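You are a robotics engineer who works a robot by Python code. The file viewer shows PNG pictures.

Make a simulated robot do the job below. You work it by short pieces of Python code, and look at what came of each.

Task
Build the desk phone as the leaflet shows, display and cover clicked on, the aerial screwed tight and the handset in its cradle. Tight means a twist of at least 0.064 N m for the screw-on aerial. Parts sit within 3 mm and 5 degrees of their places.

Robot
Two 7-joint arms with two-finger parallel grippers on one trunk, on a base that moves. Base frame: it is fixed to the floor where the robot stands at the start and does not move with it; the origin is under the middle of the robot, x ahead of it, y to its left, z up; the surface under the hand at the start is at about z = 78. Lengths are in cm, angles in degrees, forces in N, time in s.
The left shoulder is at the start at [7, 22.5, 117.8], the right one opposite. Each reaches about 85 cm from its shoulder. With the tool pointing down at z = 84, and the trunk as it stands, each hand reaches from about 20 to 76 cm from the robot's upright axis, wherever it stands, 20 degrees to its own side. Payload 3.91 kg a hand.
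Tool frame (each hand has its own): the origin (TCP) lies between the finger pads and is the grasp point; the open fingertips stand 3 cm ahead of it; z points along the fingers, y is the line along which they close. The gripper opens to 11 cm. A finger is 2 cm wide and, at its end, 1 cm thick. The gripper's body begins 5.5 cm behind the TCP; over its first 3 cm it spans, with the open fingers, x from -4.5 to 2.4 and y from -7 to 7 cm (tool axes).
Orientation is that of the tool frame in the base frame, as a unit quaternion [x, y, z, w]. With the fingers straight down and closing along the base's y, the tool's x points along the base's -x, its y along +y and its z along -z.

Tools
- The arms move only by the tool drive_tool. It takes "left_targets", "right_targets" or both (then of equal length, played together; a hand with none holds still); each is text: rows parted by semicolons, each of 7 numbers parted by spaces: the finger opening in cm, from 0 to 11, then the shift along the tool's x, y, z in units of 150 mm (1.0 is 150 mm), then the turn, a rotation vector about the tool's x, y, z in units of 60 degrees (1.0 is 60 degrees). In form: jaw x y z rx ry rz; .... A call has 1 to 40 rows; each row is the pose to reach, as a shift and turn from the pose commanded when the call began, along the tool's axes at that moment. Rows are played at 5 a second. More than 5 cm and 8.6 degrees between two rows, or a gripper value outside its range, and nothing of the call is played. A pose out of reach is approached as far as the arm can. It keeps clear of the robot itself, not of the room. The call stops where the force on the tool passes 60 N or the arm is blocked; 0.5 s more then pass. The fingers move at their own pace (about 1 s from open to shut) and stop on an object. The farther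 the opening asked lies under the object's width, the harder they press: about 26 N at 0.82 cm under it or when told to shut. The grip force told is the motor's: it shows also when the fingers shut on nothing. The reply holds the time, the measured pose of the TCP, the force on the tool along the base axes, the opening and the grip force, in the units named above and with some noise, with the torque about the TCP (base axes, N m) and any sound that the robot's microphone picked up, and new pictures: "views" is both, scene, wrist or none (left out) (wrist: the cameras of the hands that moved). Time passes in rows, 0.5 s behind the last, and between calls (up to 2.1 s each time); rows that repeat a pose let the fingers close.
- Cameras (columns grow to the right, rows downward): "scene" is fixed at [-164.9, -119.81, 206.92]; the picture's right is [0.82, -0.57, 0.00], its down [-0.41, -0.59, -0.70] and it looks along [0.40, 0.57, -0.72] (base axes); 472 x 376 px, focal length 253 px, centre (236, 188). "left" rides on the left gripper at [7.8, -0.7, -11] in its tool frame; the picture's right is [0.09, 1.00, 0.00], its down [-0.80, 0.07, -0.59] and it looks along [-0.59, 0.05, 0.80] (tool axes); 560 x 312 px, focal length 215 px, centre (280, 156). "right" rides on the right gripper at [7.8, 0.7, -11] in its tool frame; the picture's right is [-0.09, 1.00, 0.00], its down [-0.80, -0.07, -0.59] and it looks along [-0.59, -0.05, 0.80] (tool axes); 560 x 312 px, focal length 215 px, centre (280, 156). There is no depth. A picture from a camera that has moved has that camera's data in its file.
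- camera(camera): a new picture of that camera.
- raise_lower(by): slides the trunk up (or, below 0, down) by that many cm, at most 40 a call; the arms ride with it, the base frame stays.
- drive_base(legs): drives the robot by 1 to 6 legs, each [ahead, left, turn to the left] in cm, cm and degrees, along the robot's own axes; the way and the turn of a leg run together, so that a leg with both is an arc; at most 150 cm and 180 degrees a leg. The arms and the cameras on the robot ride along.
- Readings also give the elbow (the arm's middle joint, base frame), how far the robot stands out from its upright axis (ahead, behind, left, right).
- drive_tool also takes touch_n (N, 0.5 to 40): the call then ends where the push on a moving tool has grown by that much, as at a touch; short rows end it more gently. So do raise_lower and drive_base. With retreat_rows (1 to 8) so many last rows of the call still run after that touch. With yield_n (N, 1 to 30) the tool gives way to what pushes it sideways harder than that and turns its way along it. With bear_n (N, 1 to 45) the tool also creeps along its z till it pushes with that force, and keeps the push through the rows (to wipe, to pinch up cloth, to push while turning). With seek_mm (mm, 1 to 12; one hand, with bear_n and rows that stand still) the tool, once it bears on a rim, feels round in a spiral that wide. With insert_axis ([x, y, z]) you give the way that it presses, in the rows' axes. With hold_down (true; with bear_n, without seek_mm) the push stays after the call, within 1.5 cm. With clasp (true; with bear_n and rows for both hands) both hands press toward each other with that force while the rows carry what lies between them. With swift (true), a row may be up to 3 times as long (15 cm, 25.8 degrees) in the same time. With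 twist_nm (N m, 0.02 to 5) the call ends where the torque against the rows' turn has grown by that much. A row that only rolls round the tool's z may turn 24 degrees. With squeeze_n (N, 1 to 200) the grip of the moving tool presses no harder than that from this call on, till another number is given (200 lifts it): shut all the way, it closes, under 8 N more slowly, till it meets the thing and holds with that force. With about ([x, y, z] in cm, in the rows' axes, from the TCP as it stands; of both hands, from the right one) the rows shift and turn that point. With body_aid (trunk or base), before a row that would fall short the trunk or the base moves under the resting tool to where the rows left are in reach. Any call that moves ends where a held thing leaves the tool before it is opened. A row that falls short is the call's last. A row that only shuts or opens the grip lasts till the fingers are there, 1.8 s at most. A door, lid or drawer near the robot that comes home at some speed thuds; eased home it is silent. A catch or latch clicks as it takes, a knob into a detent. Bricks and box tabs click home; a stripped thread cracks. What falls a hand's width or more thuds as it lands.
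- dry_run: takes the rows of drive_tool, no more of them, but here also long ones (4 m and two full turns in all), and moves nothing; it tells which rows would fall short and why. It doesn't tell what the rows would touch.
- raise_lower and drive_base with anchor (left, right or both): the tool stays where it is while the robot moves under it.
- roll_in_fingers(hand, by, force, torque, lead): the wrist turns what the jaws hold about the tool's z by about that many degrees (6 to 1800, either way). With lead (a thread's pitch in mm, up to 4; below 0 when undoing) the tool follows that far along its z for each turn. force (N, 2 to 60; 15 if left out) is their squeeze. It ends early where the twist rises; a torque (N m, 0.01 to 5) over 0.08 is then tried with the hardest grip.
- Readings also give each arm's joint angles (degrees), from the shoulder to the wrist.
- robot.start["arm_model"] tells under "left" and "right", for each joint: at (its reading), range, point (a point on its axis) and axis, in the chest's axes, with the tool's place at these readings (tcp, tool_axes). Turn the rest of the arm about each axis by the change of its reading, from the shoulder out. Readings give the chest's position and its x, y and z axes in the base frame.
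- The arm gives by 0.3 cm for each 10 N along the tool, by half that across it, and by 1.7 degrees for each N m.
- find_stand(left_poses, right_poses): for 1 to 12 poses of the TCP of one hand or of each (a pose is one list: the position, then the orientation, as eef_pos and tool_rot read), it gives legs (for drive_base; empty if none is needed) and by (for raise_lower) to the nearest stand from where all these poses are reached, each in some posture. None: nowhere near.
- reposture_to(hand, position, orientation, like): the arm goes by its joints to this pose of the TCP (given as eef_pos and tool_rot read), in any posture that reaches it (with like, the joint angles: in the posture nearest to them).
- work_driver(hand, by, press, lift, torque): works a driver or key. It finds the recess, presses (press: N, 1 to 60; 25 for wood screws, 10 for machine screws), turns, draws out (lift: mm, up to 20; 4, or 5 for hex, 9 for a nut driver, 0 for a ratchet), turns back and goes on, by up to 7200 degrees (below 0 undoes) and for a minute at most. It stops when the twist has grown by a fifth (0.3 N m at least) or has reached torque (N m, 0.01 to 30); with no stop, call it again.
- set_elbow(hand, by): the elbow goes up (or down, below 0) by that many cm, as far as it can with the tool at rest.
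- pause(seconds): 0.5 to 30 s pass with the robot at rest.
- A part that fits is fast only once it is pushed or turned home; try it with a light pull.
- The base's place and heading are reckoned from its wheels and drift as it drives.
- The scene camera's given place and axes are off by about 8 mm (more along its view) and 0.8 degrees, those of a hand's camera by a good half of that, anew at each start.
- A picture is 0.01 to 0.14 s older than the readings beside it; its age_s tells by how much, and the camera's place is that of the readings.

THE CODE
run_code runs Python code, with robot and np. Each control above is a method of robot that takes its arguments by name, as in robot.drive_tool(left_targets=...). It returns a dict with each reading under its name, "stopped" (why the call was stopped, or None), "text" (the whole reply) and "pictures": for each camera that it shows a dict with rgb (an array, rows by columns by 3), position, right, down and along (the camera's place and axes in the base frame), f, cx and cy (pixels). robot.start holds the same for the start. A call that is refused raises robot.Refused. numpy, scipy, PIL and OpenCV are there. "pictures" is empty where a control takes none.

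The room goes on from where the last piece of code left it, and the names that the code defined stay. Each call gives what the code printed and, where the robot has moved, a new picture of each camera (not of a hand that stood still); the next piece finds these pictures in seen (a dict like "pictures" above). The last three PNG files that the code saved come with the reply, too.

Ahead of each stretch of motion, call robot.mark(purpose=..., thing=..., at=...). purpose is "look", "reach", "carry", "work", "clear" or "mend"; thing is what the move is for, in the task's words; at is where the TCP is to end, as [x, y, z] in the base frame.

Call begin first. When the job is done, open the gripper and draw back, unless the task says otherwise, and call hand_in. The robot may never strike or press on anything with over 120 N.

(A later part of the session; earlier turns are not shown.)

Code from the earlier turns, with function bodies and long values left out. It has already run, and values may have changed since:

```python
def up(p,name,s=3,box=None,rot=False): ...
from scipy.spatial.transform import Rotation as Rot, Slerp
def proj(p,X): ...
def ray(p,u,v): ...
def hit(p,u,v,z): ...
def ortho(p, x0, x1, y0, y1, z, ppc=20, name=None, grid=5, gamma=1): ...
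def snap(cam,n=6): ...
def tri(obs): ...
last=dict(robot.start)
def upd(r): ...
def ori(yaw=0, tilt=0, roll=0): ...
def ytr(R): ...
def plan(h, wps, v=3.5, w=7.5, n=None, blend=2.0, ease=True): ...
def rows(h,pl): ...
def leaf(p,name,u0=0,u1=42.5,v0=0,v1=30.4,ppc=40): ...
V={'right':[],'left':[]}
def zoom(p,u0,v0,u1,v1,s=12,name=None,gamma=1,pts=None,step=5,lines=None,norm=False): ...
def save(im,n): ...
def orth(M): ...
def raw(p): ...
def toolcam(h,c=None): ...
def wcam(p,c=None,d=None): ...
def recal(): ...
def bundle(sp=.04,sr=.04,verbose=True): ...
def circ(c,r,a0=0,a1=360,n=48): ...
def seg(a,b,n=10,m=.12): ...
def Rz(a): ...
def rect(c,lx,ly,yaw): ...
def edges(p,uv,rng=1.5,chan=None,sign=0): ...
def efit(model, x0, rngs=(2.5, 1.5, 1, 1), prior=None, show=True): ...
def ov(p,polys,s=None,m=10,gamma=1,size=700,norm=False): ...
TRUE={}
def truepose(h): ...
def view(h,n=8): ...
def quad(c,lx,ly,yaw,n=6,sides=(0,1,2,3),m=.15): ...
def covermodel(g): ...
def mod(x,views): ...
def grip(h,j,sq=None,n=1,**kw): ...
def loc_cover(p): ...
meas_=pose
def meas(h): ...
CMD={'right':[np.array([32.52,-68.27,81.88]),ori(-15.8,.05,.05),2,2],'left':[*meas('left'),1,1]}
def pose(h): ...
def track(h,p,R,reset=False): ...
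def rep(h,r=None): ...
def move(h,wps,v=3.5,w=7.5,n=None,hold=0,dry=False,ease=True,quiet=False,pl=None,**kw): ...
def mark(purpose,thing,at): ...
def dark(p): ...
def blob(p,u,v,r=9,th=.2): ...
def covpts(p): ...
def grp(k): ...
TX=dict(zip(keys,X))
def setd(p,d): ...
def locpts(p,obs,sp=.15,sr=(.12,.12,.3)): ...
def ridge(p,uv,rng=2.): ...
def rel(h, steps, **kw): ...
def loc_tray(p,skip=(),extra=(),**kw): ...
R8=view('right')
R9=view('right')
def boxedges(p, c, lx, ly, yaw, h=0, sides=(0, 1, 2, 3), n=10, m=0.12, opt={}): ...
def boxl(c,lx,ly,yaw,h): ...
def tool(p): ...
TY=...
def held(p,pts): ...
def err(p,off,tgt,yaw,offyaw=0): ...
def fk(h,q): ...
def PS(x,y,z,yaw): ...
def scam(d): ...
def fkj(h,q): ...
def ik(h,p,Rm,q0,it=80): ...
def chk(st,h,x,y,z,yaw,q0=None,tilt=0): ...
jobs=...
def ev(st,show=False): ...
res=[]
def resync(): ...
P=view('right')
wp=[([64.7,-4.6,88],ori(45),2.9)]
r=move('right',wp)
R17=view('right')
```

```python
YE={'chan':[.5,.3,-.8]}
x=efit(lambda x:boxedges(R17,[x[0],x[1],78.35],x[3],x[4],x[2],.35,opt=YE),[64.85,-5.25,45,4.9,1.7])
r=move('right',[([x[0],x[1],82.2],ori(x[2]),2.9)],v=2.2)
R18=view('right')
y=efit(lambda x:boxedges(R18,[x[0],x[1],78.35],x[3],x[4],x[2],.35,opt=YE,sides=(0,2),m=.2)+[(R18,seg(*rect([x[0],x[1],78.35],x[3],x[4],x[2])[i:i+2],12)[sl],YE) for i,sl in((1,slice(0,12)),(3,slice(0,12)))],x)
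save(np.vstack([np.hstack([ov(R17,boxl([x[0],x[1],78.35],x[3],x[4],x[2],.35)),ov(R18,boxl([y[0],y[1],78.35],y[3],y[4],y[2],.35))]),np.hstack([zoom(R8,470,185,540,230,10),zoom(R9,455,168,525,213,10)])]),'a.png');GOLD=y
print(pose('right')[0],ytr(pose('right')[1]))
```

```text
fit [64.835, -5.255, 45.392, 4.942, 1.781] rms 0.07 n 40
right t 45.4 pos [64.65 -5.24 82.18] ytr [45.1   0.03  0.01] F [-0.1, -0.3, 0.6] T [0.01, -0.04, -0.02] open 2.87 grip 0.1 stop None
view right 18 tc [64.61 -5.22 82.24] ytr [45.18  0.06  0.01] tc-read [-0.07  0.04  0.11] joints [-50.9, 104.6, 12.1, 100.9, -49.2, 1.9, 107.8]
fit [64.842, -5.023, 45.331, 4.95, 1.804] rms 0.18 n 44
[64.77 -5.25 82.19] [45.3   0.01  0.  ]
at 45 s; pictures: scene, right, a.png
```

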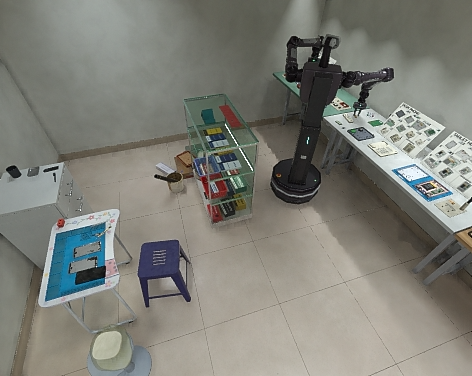

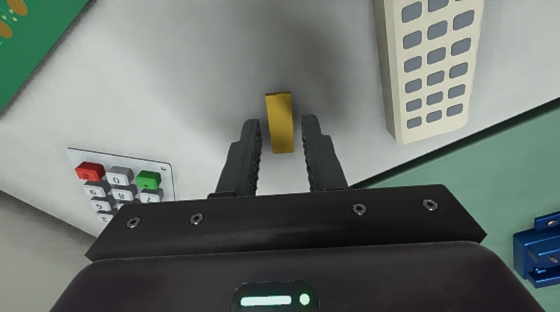

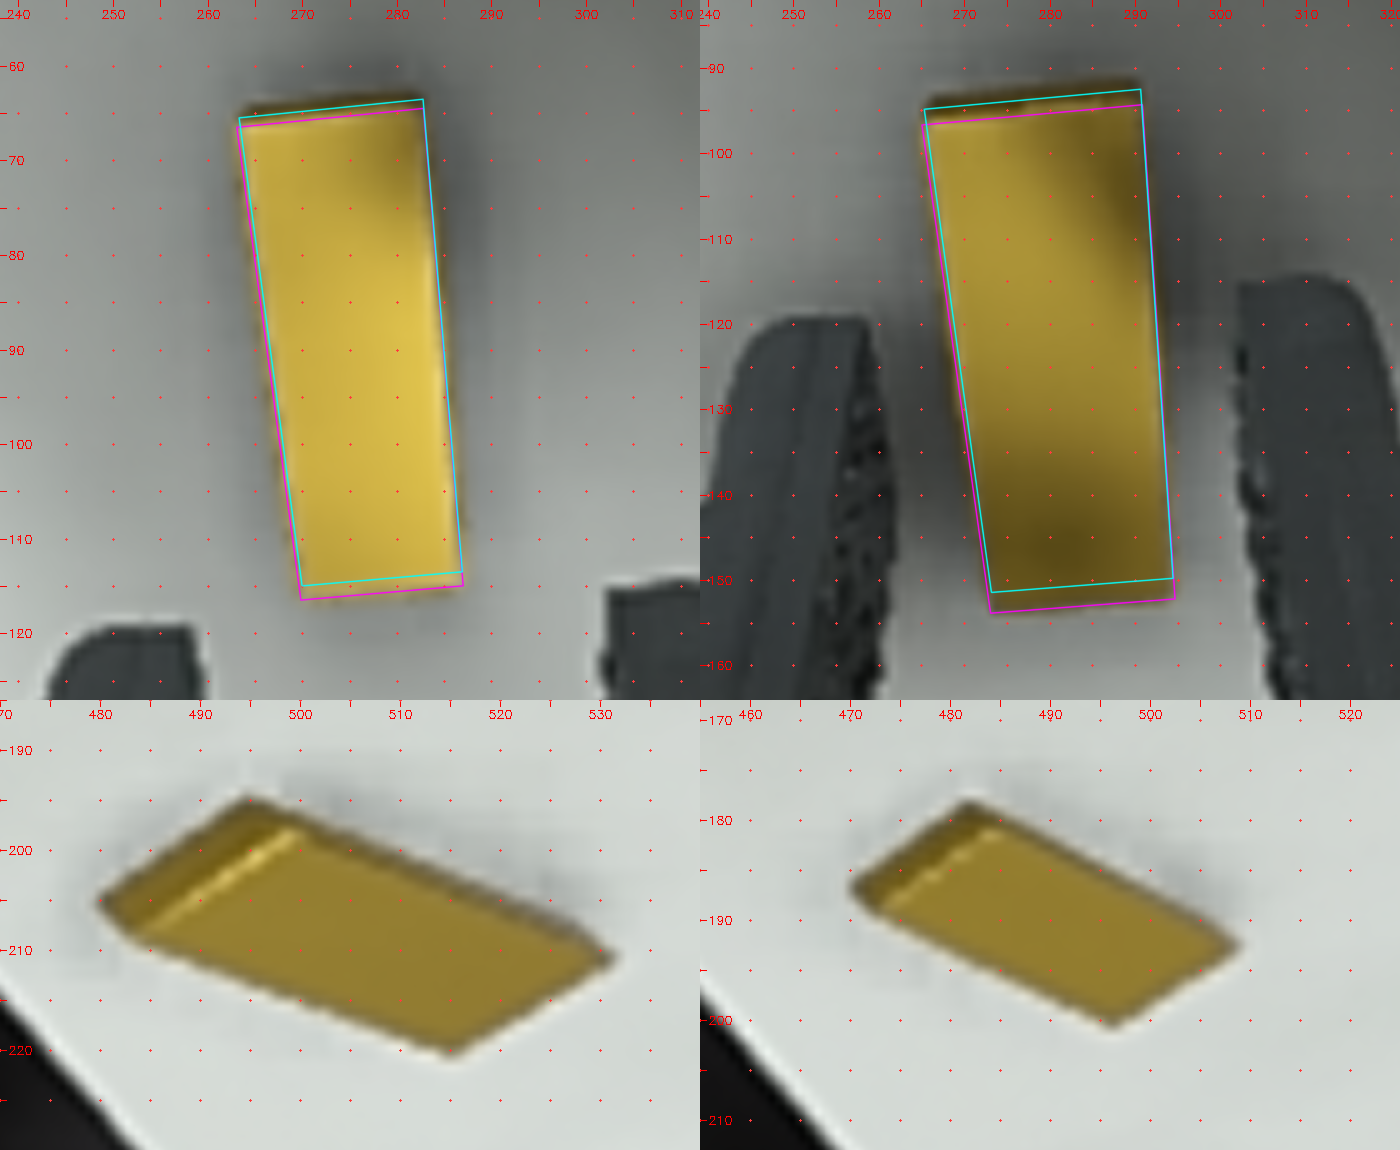

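```python
b=hit(R8,495,194.6,78.0);d=ray(R8,499.8,198.6);s=((b-R8['position'])[:2]@d[:2])/(d[:2]@d[:2]);print('top',R8['position']+s*d)
y=efit(lambda x:boxedges(R18,[x[0],x[1],78.5],x[3],x[4],x[2],0,opt=YE),[64.77,-5.1,45.3,5,1.8],rngs=(1,1))
e=y[:2]-R18['tc'][:2];print(e)
r=rel('right',[(e[0]*.8,e[1]*.8,-1.1,.1)],v=.35,touch_n=4)
grip('right',0,15)
R19=view('right');T=tool(R19)
y=efit(lambda x:boxedges(T,[x[0],x[1],-2.58],x[3],x[4],x[2],0,opt=YE),[0,0,0,5,1.8],rngs=(2,1))
save(ov(T,boxl([y[0],y[1],-2.58],y[3],y[4],y[2],.5),gamma=.7,size=900),'a.png')
```

```text
top [62.45 -5.74 78.54]
fit [64.742, -5.116, 45.417, 5.009, 1.784] rms 0.16 n 39
[0.13 0.1 ]
right t 46.6 pos [64.71 -5.33 81.1 ] ytr [45.62 -0.16  0.06] F [-0.3, -0.4, -0.1] T [-0.02, -0.01, -0.02] open 2.87 grip 0.1 stop None
right t 48.5 pos [64.72 -5.33 81.13] ytr [45.65 -0.06 -0.12] F [-0.9, 0.7, 1.2] T [0.04, -0.03, 0.01] open 1.72 grip 15.3 stop None
   >> left_mean force: [0.2, 0.03, -0.2] | right_mean force: [0.08, 0.08, 0.35]
view right 19 tc [64.69 -5.31 81.2 ] ytr [45.65 -0.08 -0.13] tc-read [-0.07  0.03  0.15] joints [-55.0, 106.5, 13.2, 99.7, -46.2, 2.5, 108.2]
fit [-0.02, -0.003, -0.209, 5.033, 1.765] rms 0.18 n 40
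at 49 s; pictures: scene, right, a.png
```

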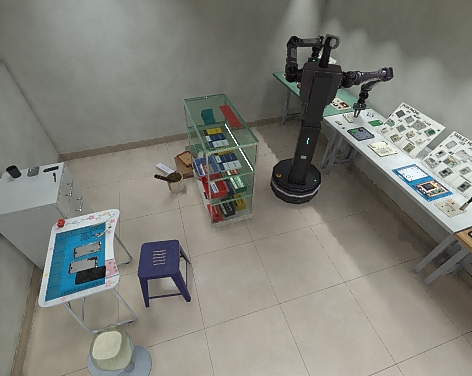

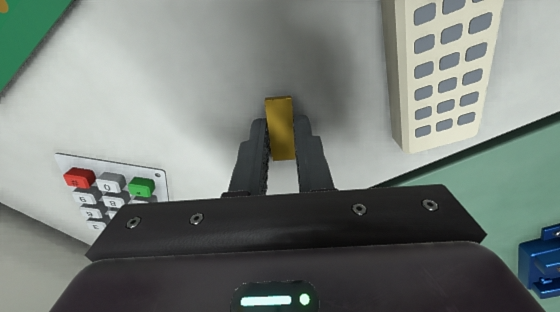

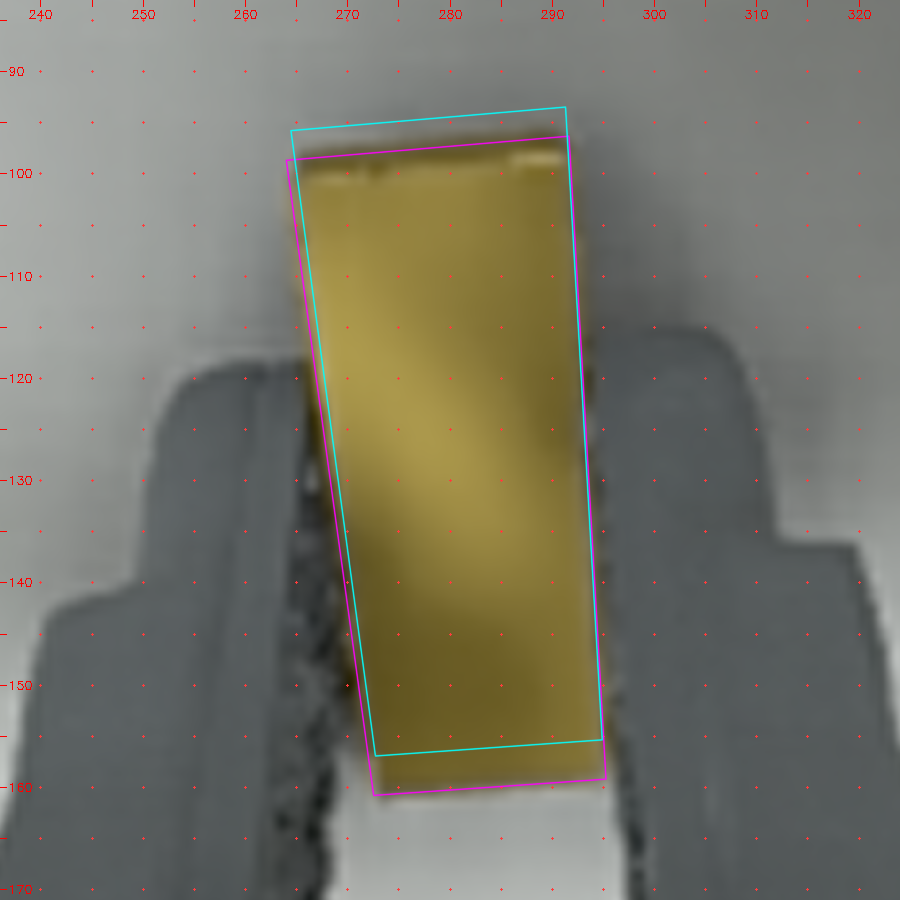

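```python
GP=np.mean([TX[k] for k in('g1','g2','g3','g4')],0);MP=np.mean([TX[k] for k in('m1','m2','m3','m4')],0);print(GP,MP)
p,R=pose('right')
wp=[(p+[0,0,2.5],None,None),([61,-11,87.5],ori(51),None),([45,-27.5,88],ori(71),None),([GP[0],GP[1]-.4,86],ori(TY+90),None)]
move('right',wp+[([GP[0],GP[1]-.4,81],None,None)],dry=True)
mark('carry','gold strip',[GP[0],GP[1],81.3])
r=move('right',wp)
R20=view('right');setd(R20,np.zeros(6))
zoom(R20,140,0,440,190,5.5,'a.png',gamma=.7,pts=[proj(R20,a) for a in TX.values()])
```

```text
[ 42.42 -29.69  78.25] [ 38.38 -28.51  78.25]
14 every row is in reach
right t 52.5 pos [ 42.31 -30.15  86.09] ytr [74.08  0.1   0.06] F [0.3, 0.5, -1.4] T [-0.01, -0.01, -0.03] open 1.72 grip 15.0 stop None
view right 20 tc [ 42.3  -30.22  86.07] ytr [74.1   0.03  0.1 ] tc-read [-0.02 -0.13 -0.04] joints [-4.1, 127.7, -98.0, 127.0, 10.7, 1.2, 54.3]
at 53 s; pictures: scene, right, a.png
```

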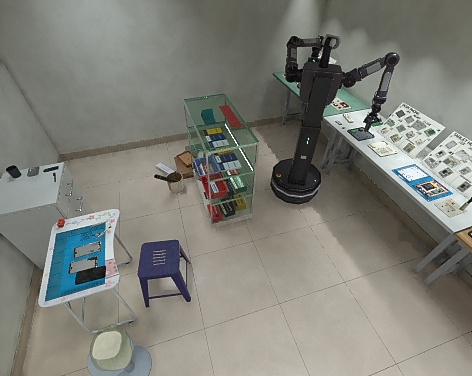

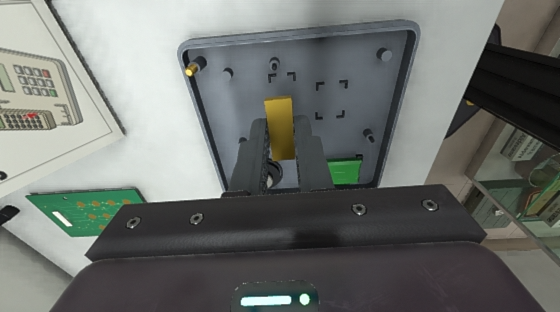

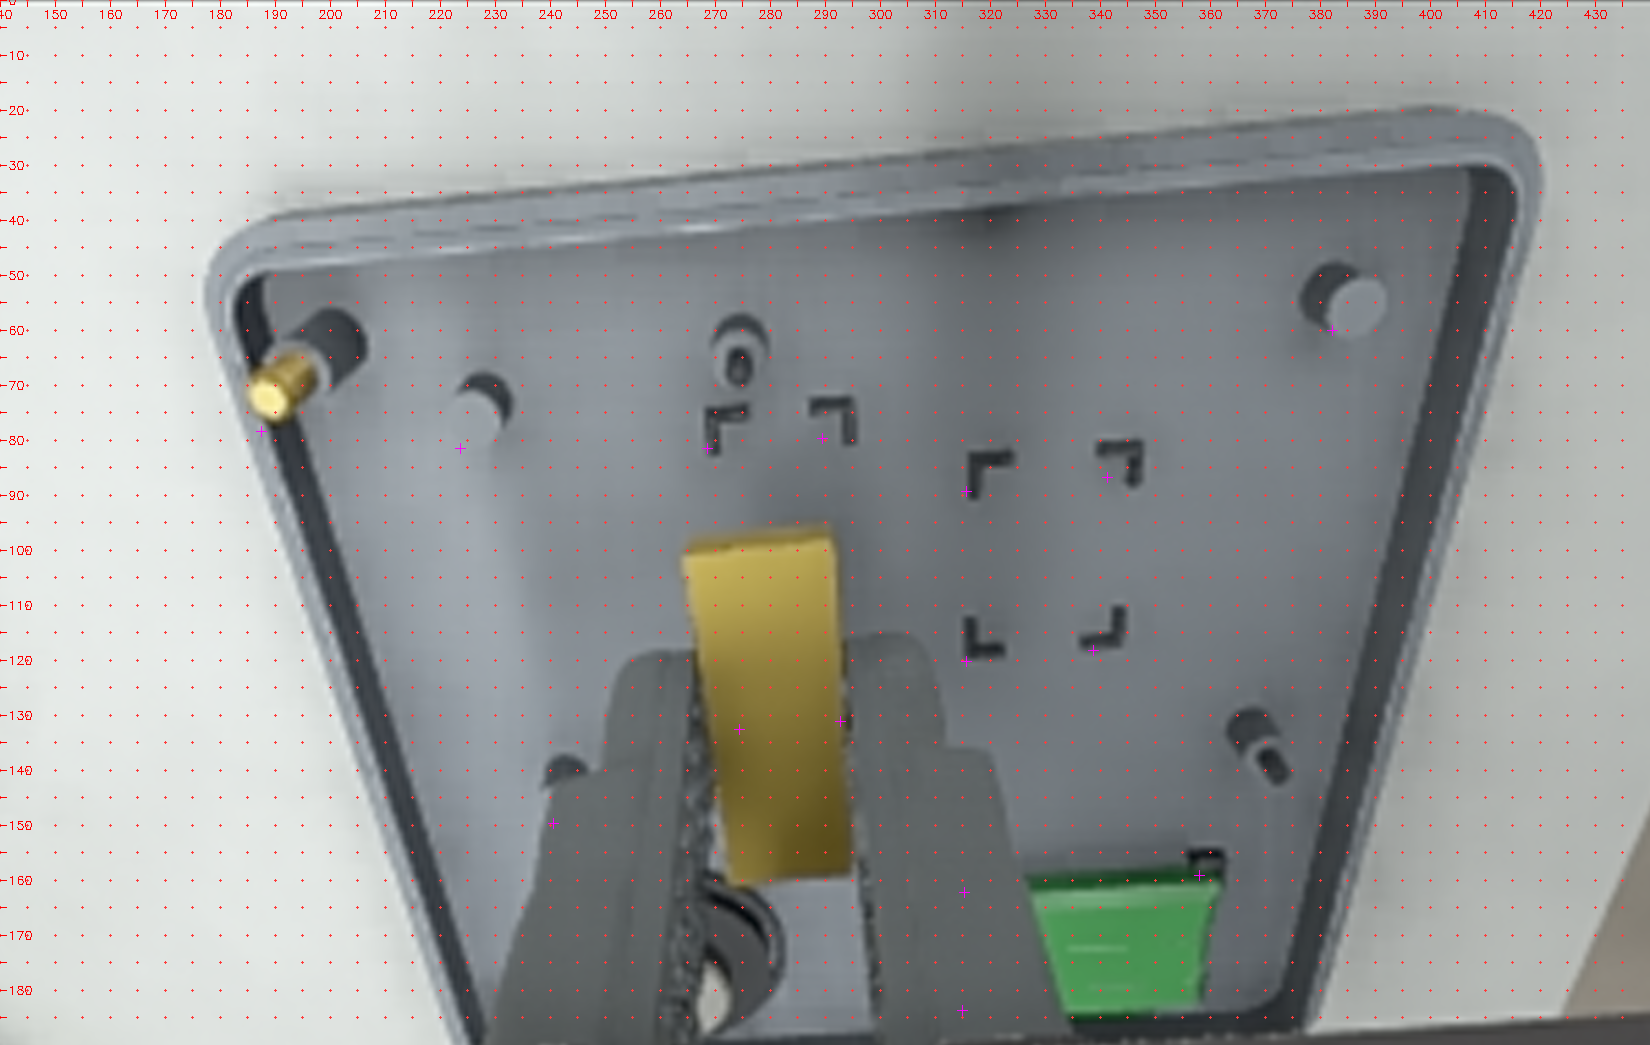

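```python
ini={'g3':(271,77),'g1':(292.3,75.3),'m3':(319,85),'m1':(344.5,83),'m4':(318.3,117),'m2':(341.3,114.7)}
obs=[(TX[k],blob(R20,*q,9)) for k,q in ini.items()]+[(TX['postNR'],np.array([386.6,55.9])),(TX['stud'],np.array([189.1,72.5]))]
locpts(R20,obs,sp=np.array([1,1,.15]),sr=(.12,.12,2))
dR=Rz(R20['d'][5]);dt=R20['tt']-dR.apply(R20['tc']);dt[2]=0;ODO=[dR,dt];print(dR.apply([64.75,-5.3,78.5])+dt)
_raw=raw
def raw(p):
    new='raw' not in p;_raw(p)
    if new: p['tc']=ODO[0].apply(p['tc'])+ODO[1];p['Rc']=ODO[0]*p['Rc']
    return p
for p in V['right'][16:]:
    p['tc']=ODO[0].apply(p['tc'])+ODO[1];p['Rc']=ODO[0]*p['Rc'];p['tcp']=ODO[0].apply(p['tcp'])+ODO[1];setd(p,np.r_[(p['tcp']-p['tc'])/2,0,0,0])
TRUE.clear()
for h in CMD: CMD[h][0]=ODO[0].apply(CMD[h][0])+ODO[1];CMD[h][1]=ODO[0]*CMD[h][1]
def meas(h):
    p,R=meas_(h);p2=ODO[0].apply(last[h+'_eef_pos'])+ODO[1];R2_=ODO[0]*Rot.from_quat(last[h+'_tool_rot'])
    return (p+p2)/2,Rot.concatenate([R,R2_]).mean()
def view(h,n=8):
    p=snap(h,n); p['tcp']=ODO[0].apply(last[h+'_eef_pos'])+ODO[1];p['open']=last[h+'_opening']; p['hand']=h
    p['joints']=last[h+'_joint angles'];p['cmd']=pose(h)
    V[h].append(p);raw(p);setd(p,np.r_[(p['tcp']-p['tc'])/2,0,0,0]);p['id']=len(V[h])-1
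    print('view',h,p['id'],'tt',p['tt'],'ytr',ytr(p['Rc']),'cmd',p['cmd'][0],ytr(p['cmd'][1]),'joints',p['joints']);return p
locpts(R20,obs)
T=tool(R20)
y=efit(lambda x:boxedges(T,[x[0],x[1],-2.58],x[3],x[4],x[2],.5,opt=YE),[0.05,0,0,4.95,1.8],rngs=(1.5,1))
off=[y[0],y[1],-3.1];offy=y[2]
tg=GP-Rz(TY+90).apply(off)
r=move('right',[([tg[0],tg[1],83.4],ori(TY+90-offy),None),([tg[0],tg[1],82.0],None,None)],v=1.0)
P=view('right');loc_tray(P,skip=('b','g2','g4'));e,dy,zb=err(P,off,GP,TY+90,offy)
save(np.hstack([ov(T,boxl([y[0],y[1],-2.58],y[3],y[4],y[2],.5),gamma=.7),ov(P,[held(P,rect(off,5,1.8,offy)),(rect([GP[0],GP[1],78.38],1.96,5.16,TY),1)],gamma=.6,m=20)]),'a.png')
```

```text
loc n 8 d [ 0.33  0.26 -0.01  0.04  0.    0.47] rms px 0.17 tt [ 42.63 -29.96  86.06] [74.56  0.07  0.11]
[64.87 -4.85 78.5 ]
loc n 8 d [ 0.    0.   -0.01  0.04  0.    0.  ] rms px 0.17 tt [ 42.63 -29.96  86.06] [74.56  0.07  0.11]
fit [0.048, -0.001, -0.163, 4.891, 1.739] rms 0.2 n 40
right t 54.2 pos [ 42.33 -29.68  81.88] ytr [74.02  0.07  0.09] F [-0.1, 0.3, -0.5] T [0.03, 0.0, -0.01] open 1.72 grip 15.0 stop None
view right 21 tt [ 42.33 -29.68  81.88] ytr [74.    0.06  0.09] cmd [ 42.4  -29.72  81.98] [74.15  0.01  0.02] joints [-3.2, 118.9, -97.8, 122.3, 10.2, -3.0, 55.2]
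loc n 4 d [ 0.01 -0.18  0.18 -0.02  0.    0.14] rms px 0.38 tt [ 42.35 -29.82  82.02] [74.14  0.05  0.09]
loc n 3 d [-0.01 -0.11  0.06 -0.01  0.    0.27] rms px 0.18 tt [ 42.33 -29.75  81.9 ] [74.27  0.05  0.09]
['m1', 'm2', 'm3']
err [0.09 0.01] dyaw -0.1 bottom z 78.8
at 54 s; pictures: scene, right, a.png
```

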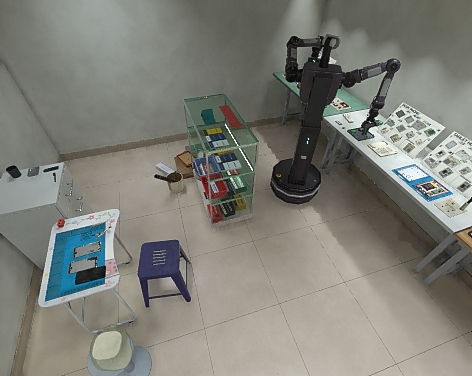

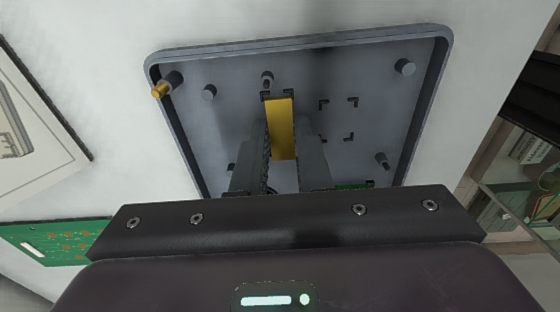

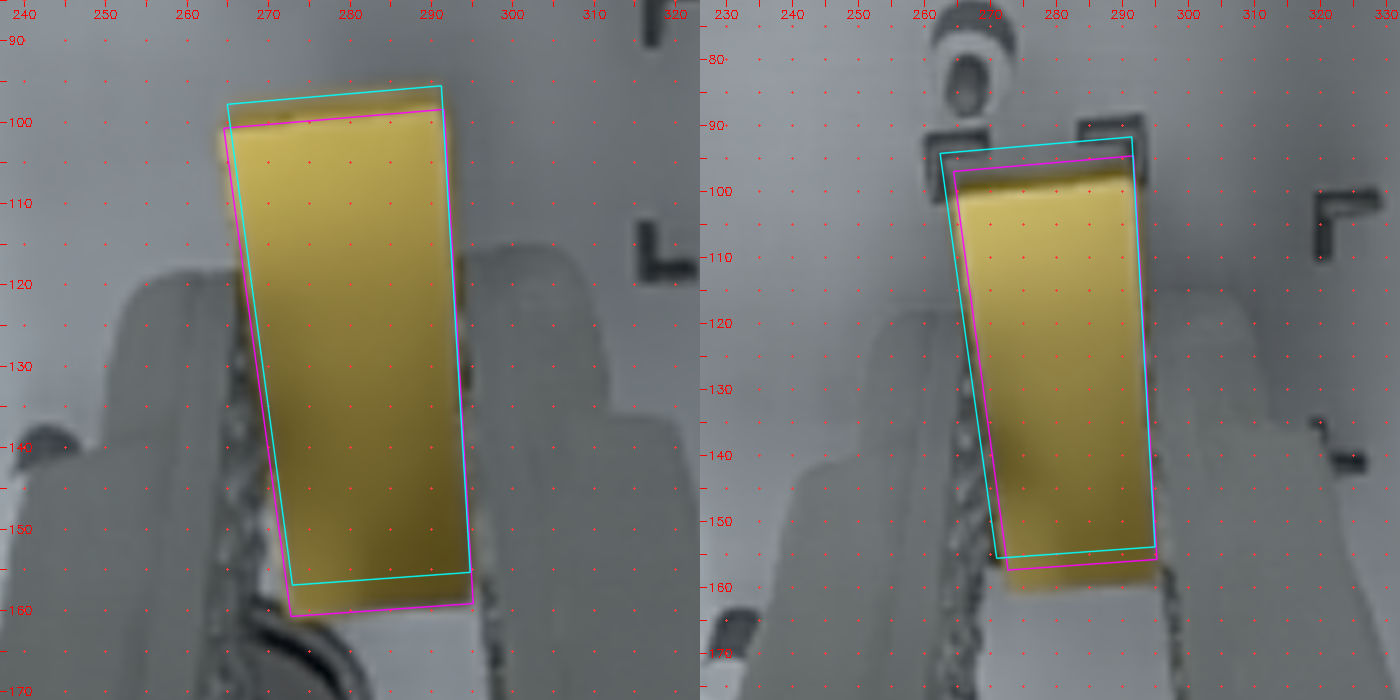

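```python
R21=P
r=rel('right',[(.06,0,-.1),(.06,0,-.9)],v=.18,touch_n=4)
P=view('right');R22=P
def goldtop(p,X0=None):
    q=proj(p,TX['stud']);a=np.asarray(p['rgb']);u0,v0=int(q[0])-9,int(q[1])-9
    w=np.clip(a[v0:v0+19,u0:u0+19,0]-a[v0:v0+19,u0:u0+19,2]-30,0,30);vv,uu=np.mgrid[v0:v0+19,u0:u0+19]+.5
    return np.array([(w*uu).sum(),(w*vv).sum()])/w.sum()
loc_tray(P,skip=('b','g','m4'));e,dy,zb=err(P,off,GP,TY+90,offy)
save(ov(P,[(rect([GP[0],GP[1],78.38],1.96,5.16,TY),1)],gamma=.6,m=20,size=900),'a.png')
```

```text
right t 55.7 pos [ 42.4  -29.77  81.51] ytr [74.    0.06  0.11] F [-0.2, -0.1, 0.0] T [-0.03, -0.02, 0.02] open 1.72 grip 15.5 stop stopped in row 5 (right hand): the force on the tool changed by as much as was asked; the commanded pose now lies on the row's line, as far along as the tool got
   >> stopped in row 5 (right hand): the force on the tool changed by as much as was asked; the commanded pose now lies on the row's line, as far along as the tool got
view right 22 tt [ 42.4  -29.77  81.51] ytr [74.05  0.05  0.13] cmd [ 42.4  -29.77  81.51] [74.07  0.04  0.06] joints [-3.1, 118.0, -97.8, 121.7, 10.2, -3.2, 55.3]
loc n 3 d [ 0.01 -0.07 -0.   -0.02 -0.01  0.19] rms px 0.17 tt [ 42.37 -29.83  81.49] [74.24  0.04  0.12]
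loc n 3 d [ 0.01 -0.07 -0.   -0.02 -0.01  0.18] rms px 0.17 tt [ 42.37 -29.83  81.49] [74.23  0.04  0.12]
['m1', 'm2', 'm3']
err [0.05 0.09] dyaw -0.06 bottom z 78.39
at 56 s; pictures: scene, right, a.png
```

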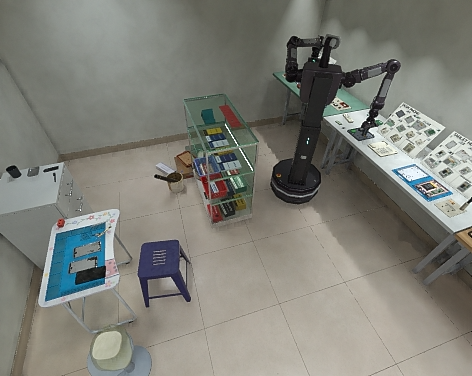

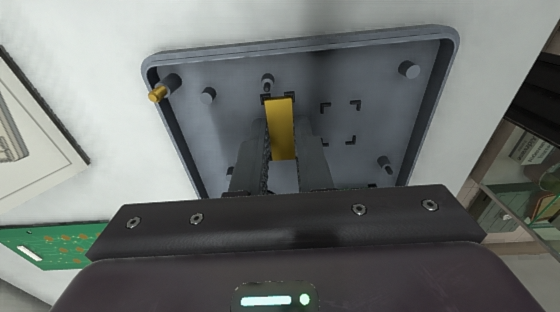

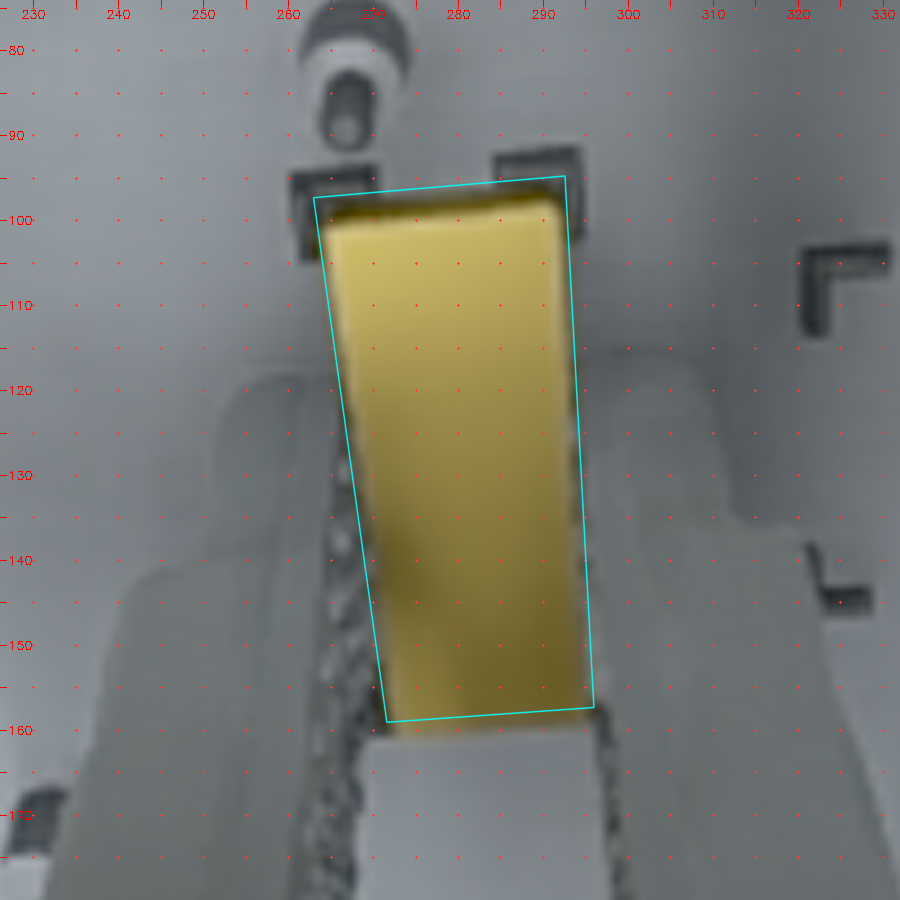

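```python
r=rel('right',[(.04,.08,0),(.04,.08,-.25)],n=3,ease=False,hold=1)
P=view('right');loc_tray(P,skip=('b','g','m4'));e,dy,zb=err(P,off,GP,TY+90,offy);R23=P
save(ov(P,[(rect([GP[0],GP[1],78.38],1.96,5.16,TY),1)],gamma=.6,m=20,size=900),'a.png')
```

```text
right t 56.6 pos [ 42.45 -29.66  81.5 ] ytr [73.95 -0.01  0.11] F [-0.4, -0.5, 7.7] T [-0.01, 0.04, 0.02] open 1.72 grip 15.5 stop None
view right 23 tt [ 42.45 -29.66  81.5 ] ytr [73.94  0.07  0.15] cmd [ 42.45 -29.67  81.38] [74.03  0.02  0.08] joints [-3.0, 117.9, -97.5, 121.6, 9.8, -3.2, 55.5]
loc n 3 d [-0.01 -0.07 -0.05 -0.02 -0.01  0.2 ] rms px 0.16 tt [ 42.39 -29.8   81.48] [74.14  0.06  0.14]
loc n 3 d [-0.01 -0.07 -0.05 -0.02 -0.01  0.21] rms px 0.16 tt [ 42.39 -29.8   81.48] [74.15  0.06  0.14]
['m1', 'm2', 'm3']
err [0.02 0.06] dyaw 0.02 bottom z 78.38
at 57 s; pictures: scene, a.png
```

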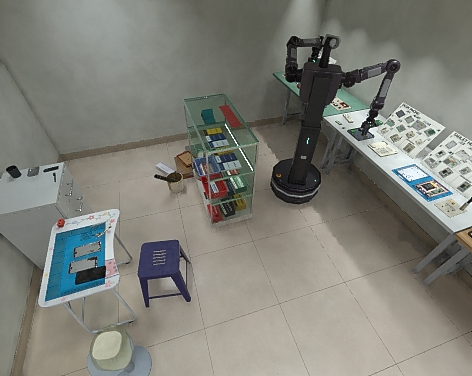

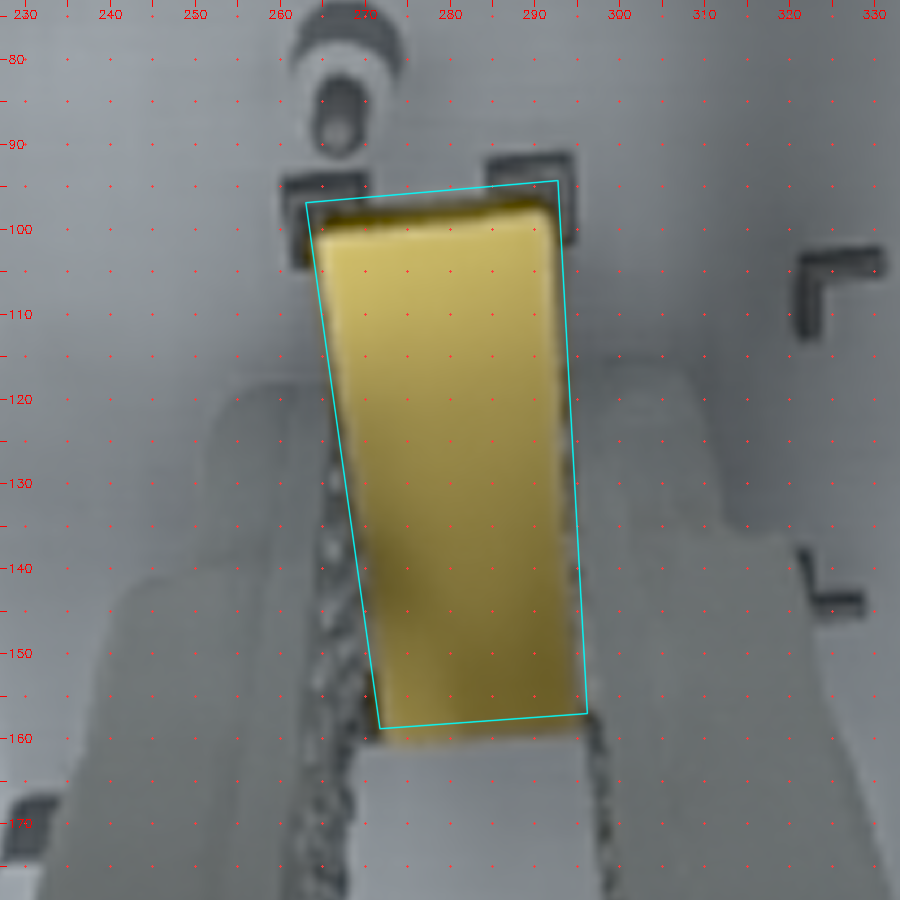

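```python
mark('clear','gold strip',[40,-26,87])
p,R=pose('right')
r=move('right',None,pl=[(p+[0,0,.2],R,2.5)],hold=1)
p,R=pose('right')
r=move('right',[(p+[0,0,2.2],None,None),([40.8,-27.5,88],ori(62),3.3)],v=2.5)
P=view('right');loc_tray(P,skip=('b','g'));R24=P
y=efit(lambda x:boxedges(P,[x[0],x[1],78.65],x[3],x[4],x[2],0,opt=YE),[GP[0],GP[1],TY+90,5,1.8],rngs=(2,1))
save(ov(P,boxl([y[0],y[1],78.65],y[3],y[4],y[2],.5),gamma=.7,size=900),'a.png')
up(P,'b.png',3,rot=True)
```

```text
right t 57.7 pos [ 42.52 -29.58  81.44] ytr [74.    0.02  0.18] F [0.5, 0.1, 0.2] T [0.01, 0.01, -0.02] open 2.54 grip 0.0 stop None
right t 59.1 pos [ 40.85 -27.38  87.75] ytr [62.16  0.02 -0.17] F [-0.8, -0.2, -0.9] T [0.0, -0.01, -0.01] open 3.25 grip 0.1 stop None
view right 24 tt [ 40.85 -27.38  87.75] ytr [62.15  0.01 -0.18] cmd [ 40.81 -27.47  87.94] [62.03  0.   -0.03] joints [-2.4, 132.2, -99.0, 134.3, 9.2, -1.7, 65.1]
loc n 4 d [-0.22 -0.07  0.03 -0.01  0.01  0.13] rms px 0.12 tt [ 40.68 -27.47  87.79] [62.28 -0.01 -0.17]
loc n 4 d [-0.22 -0.07  0.03 -0.01  0.01  0.1 ] rms px 0.12 tt [ 40.68 -27.47  87.79] [62.26 -0.01 -0.17]
['m1', 'm2', 'm3', 'm4']
fit [42.43, -29.619, 74.032, 5.058, 1.835] rms 0.06 n 40
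at 59 s; pictures: scene, right, a.png, b.png
```

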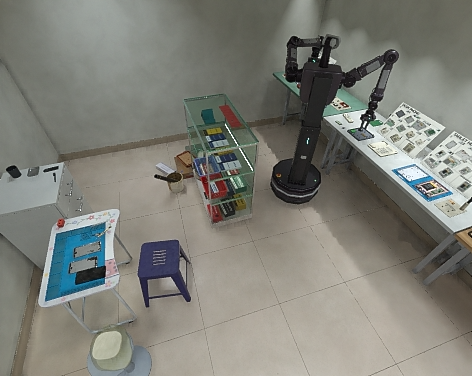

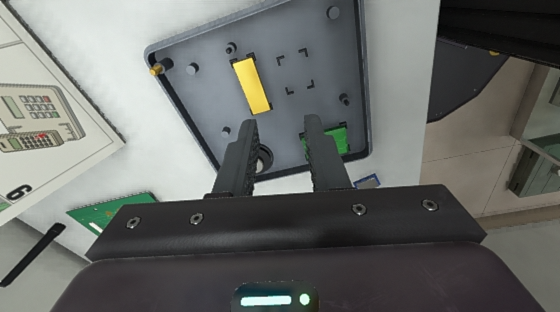

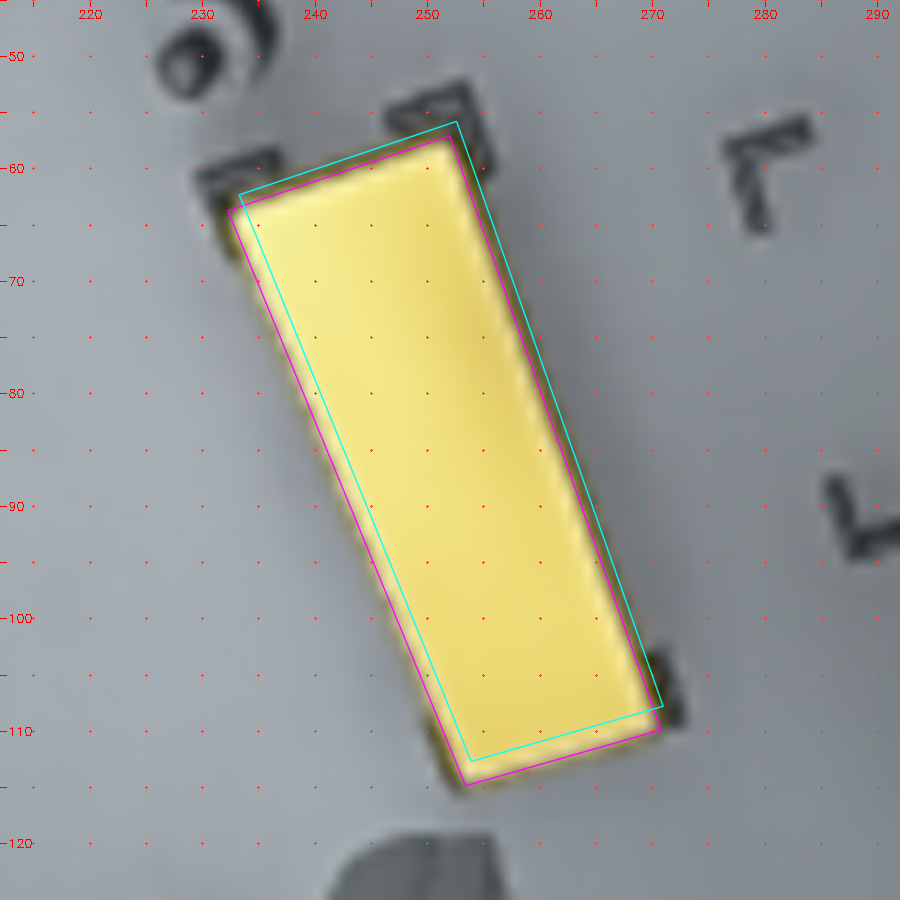

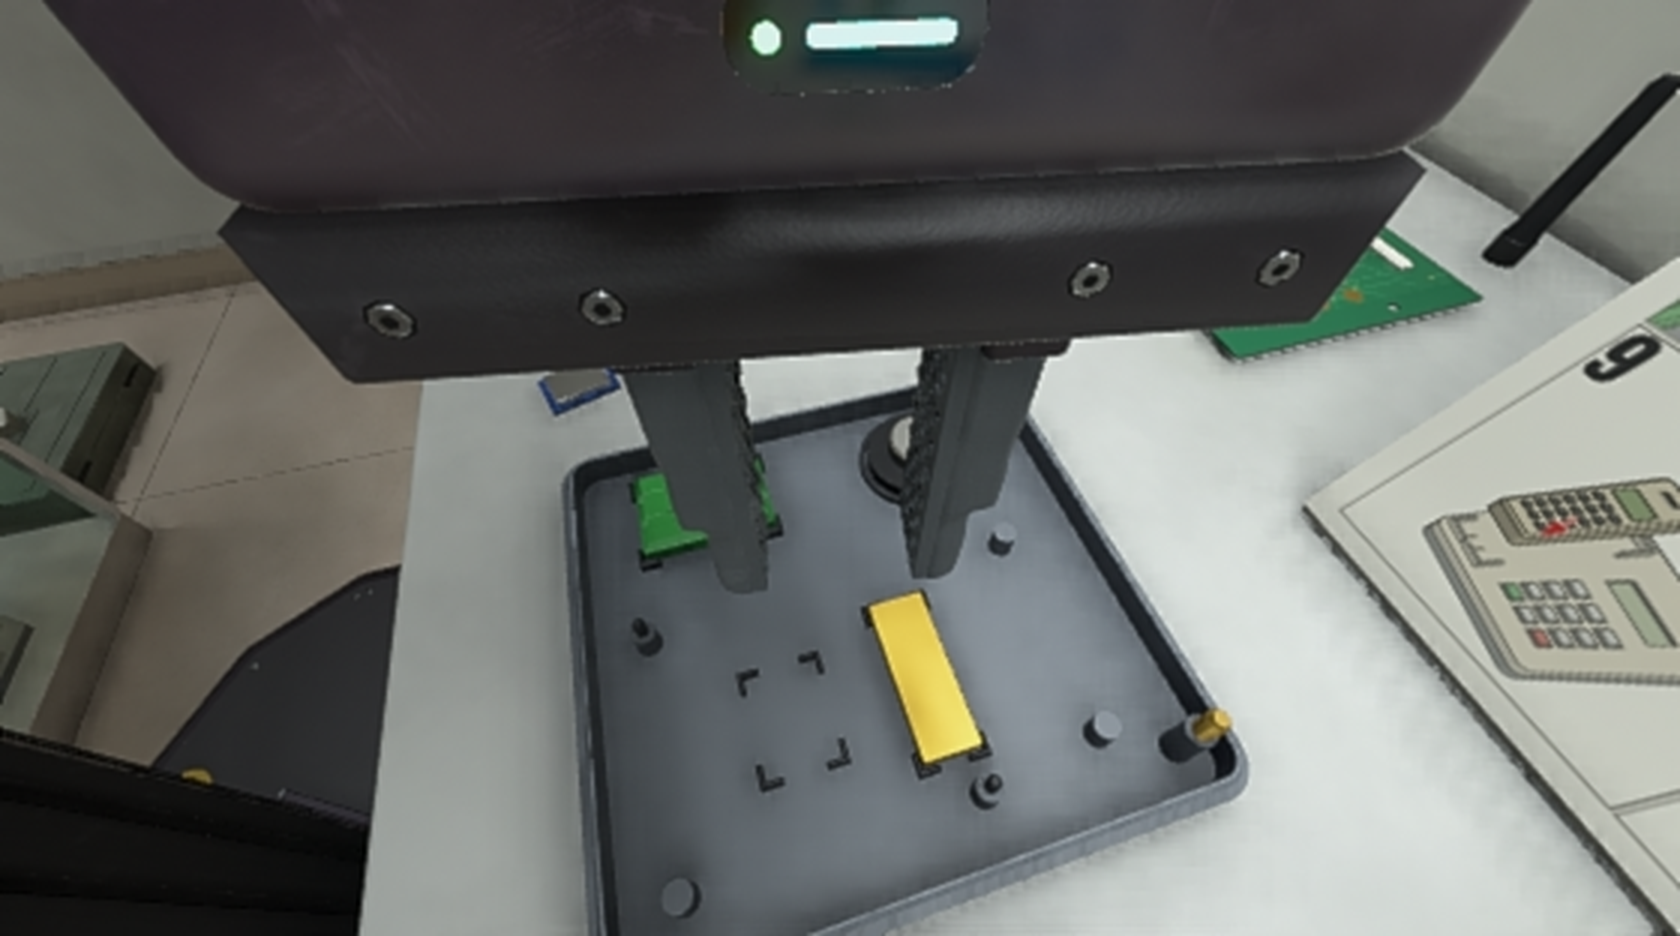

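```python
print('aerial',hit(R24,560-1500/3,312-258/3,77.8))
wp=[([39,-19,85],ori(25),3.3),([37.8,-11.6,83.6],ori(0),3.3),([37.8,-11.45,82.3],ori(0),3.3)]
move('right',wp,dry=True)
```

```text
aerial [ 81.59 -28.47  77.8 ]
10 every row is in reach
at 59 s; pictures: scene
```

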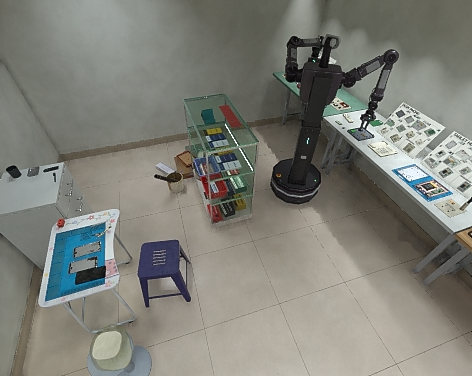

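```python
mark('reach','radio module',[37.8,-11.45,81])
r=move('right',wp,v=3)
P=view('right');loc_tray(P,skip=('b','g'));R25=P
y=efit(lambda x:sum([boxedges(p,[x[0],x[1],x[5]],x[3],x[4],x[2],x[6],opt=YE,m=.2) for p in(R24,R25)],[]),[GP[0],GP[1],TY+90,5,1.8,78.7,.5],rngs=(2,1))
up(P,'b.png',3,rot=True)
save(np.hstack([ov(P,boxl([y[0],y[1],y[5]],y[3],y[4],y[2],y[6]),gamma=.7,size=800),zoom(P,245,85,315,155,800/70+1e-6,gamma=.7)[:800,:800]]),'a.png')
```

```text
right t 62.8 pos [ 37.81 -11.59  82.25] ytr [ 0.05  0.07 -0.12] F [-0.3, 0.0, 0.0] T [0.03, 0.0, -0.01] open 3.25 grip 0.1 stop None
view right 25 tt [ 37.81 -11.59  82.25] ytr [ 0.09  0.14 -0.13] cmd [ 37.8  -11.48  82.29] [ 0.01  0.01 -0.02] joints [64.4, 114.4, -126.7, 142.3, -36.3, -34.7, 139.7]
loc n 4 d [-0.18  0.   -0.02  0.01  0.02  0.02] rms px 0.14 tt [ 37.62 -11.53  82.24] [ 0.12  0.12 -0.12]
loc n 4 d [-0.18  0.   -0.02  0.01  0.02  0.03] rms px 0.14 tt [ 37.62 -11.53  82.24] [ 0.12  0.12 -0.12]
['m1', 'm2', 'm3', 'm4']
fit [42.449, -29.615, 73.984, 4.954, 1.725, 78.736, 0.517] rms 0.14 n 78
at 63 s; pictures: scene, right, b.png, a.png
```

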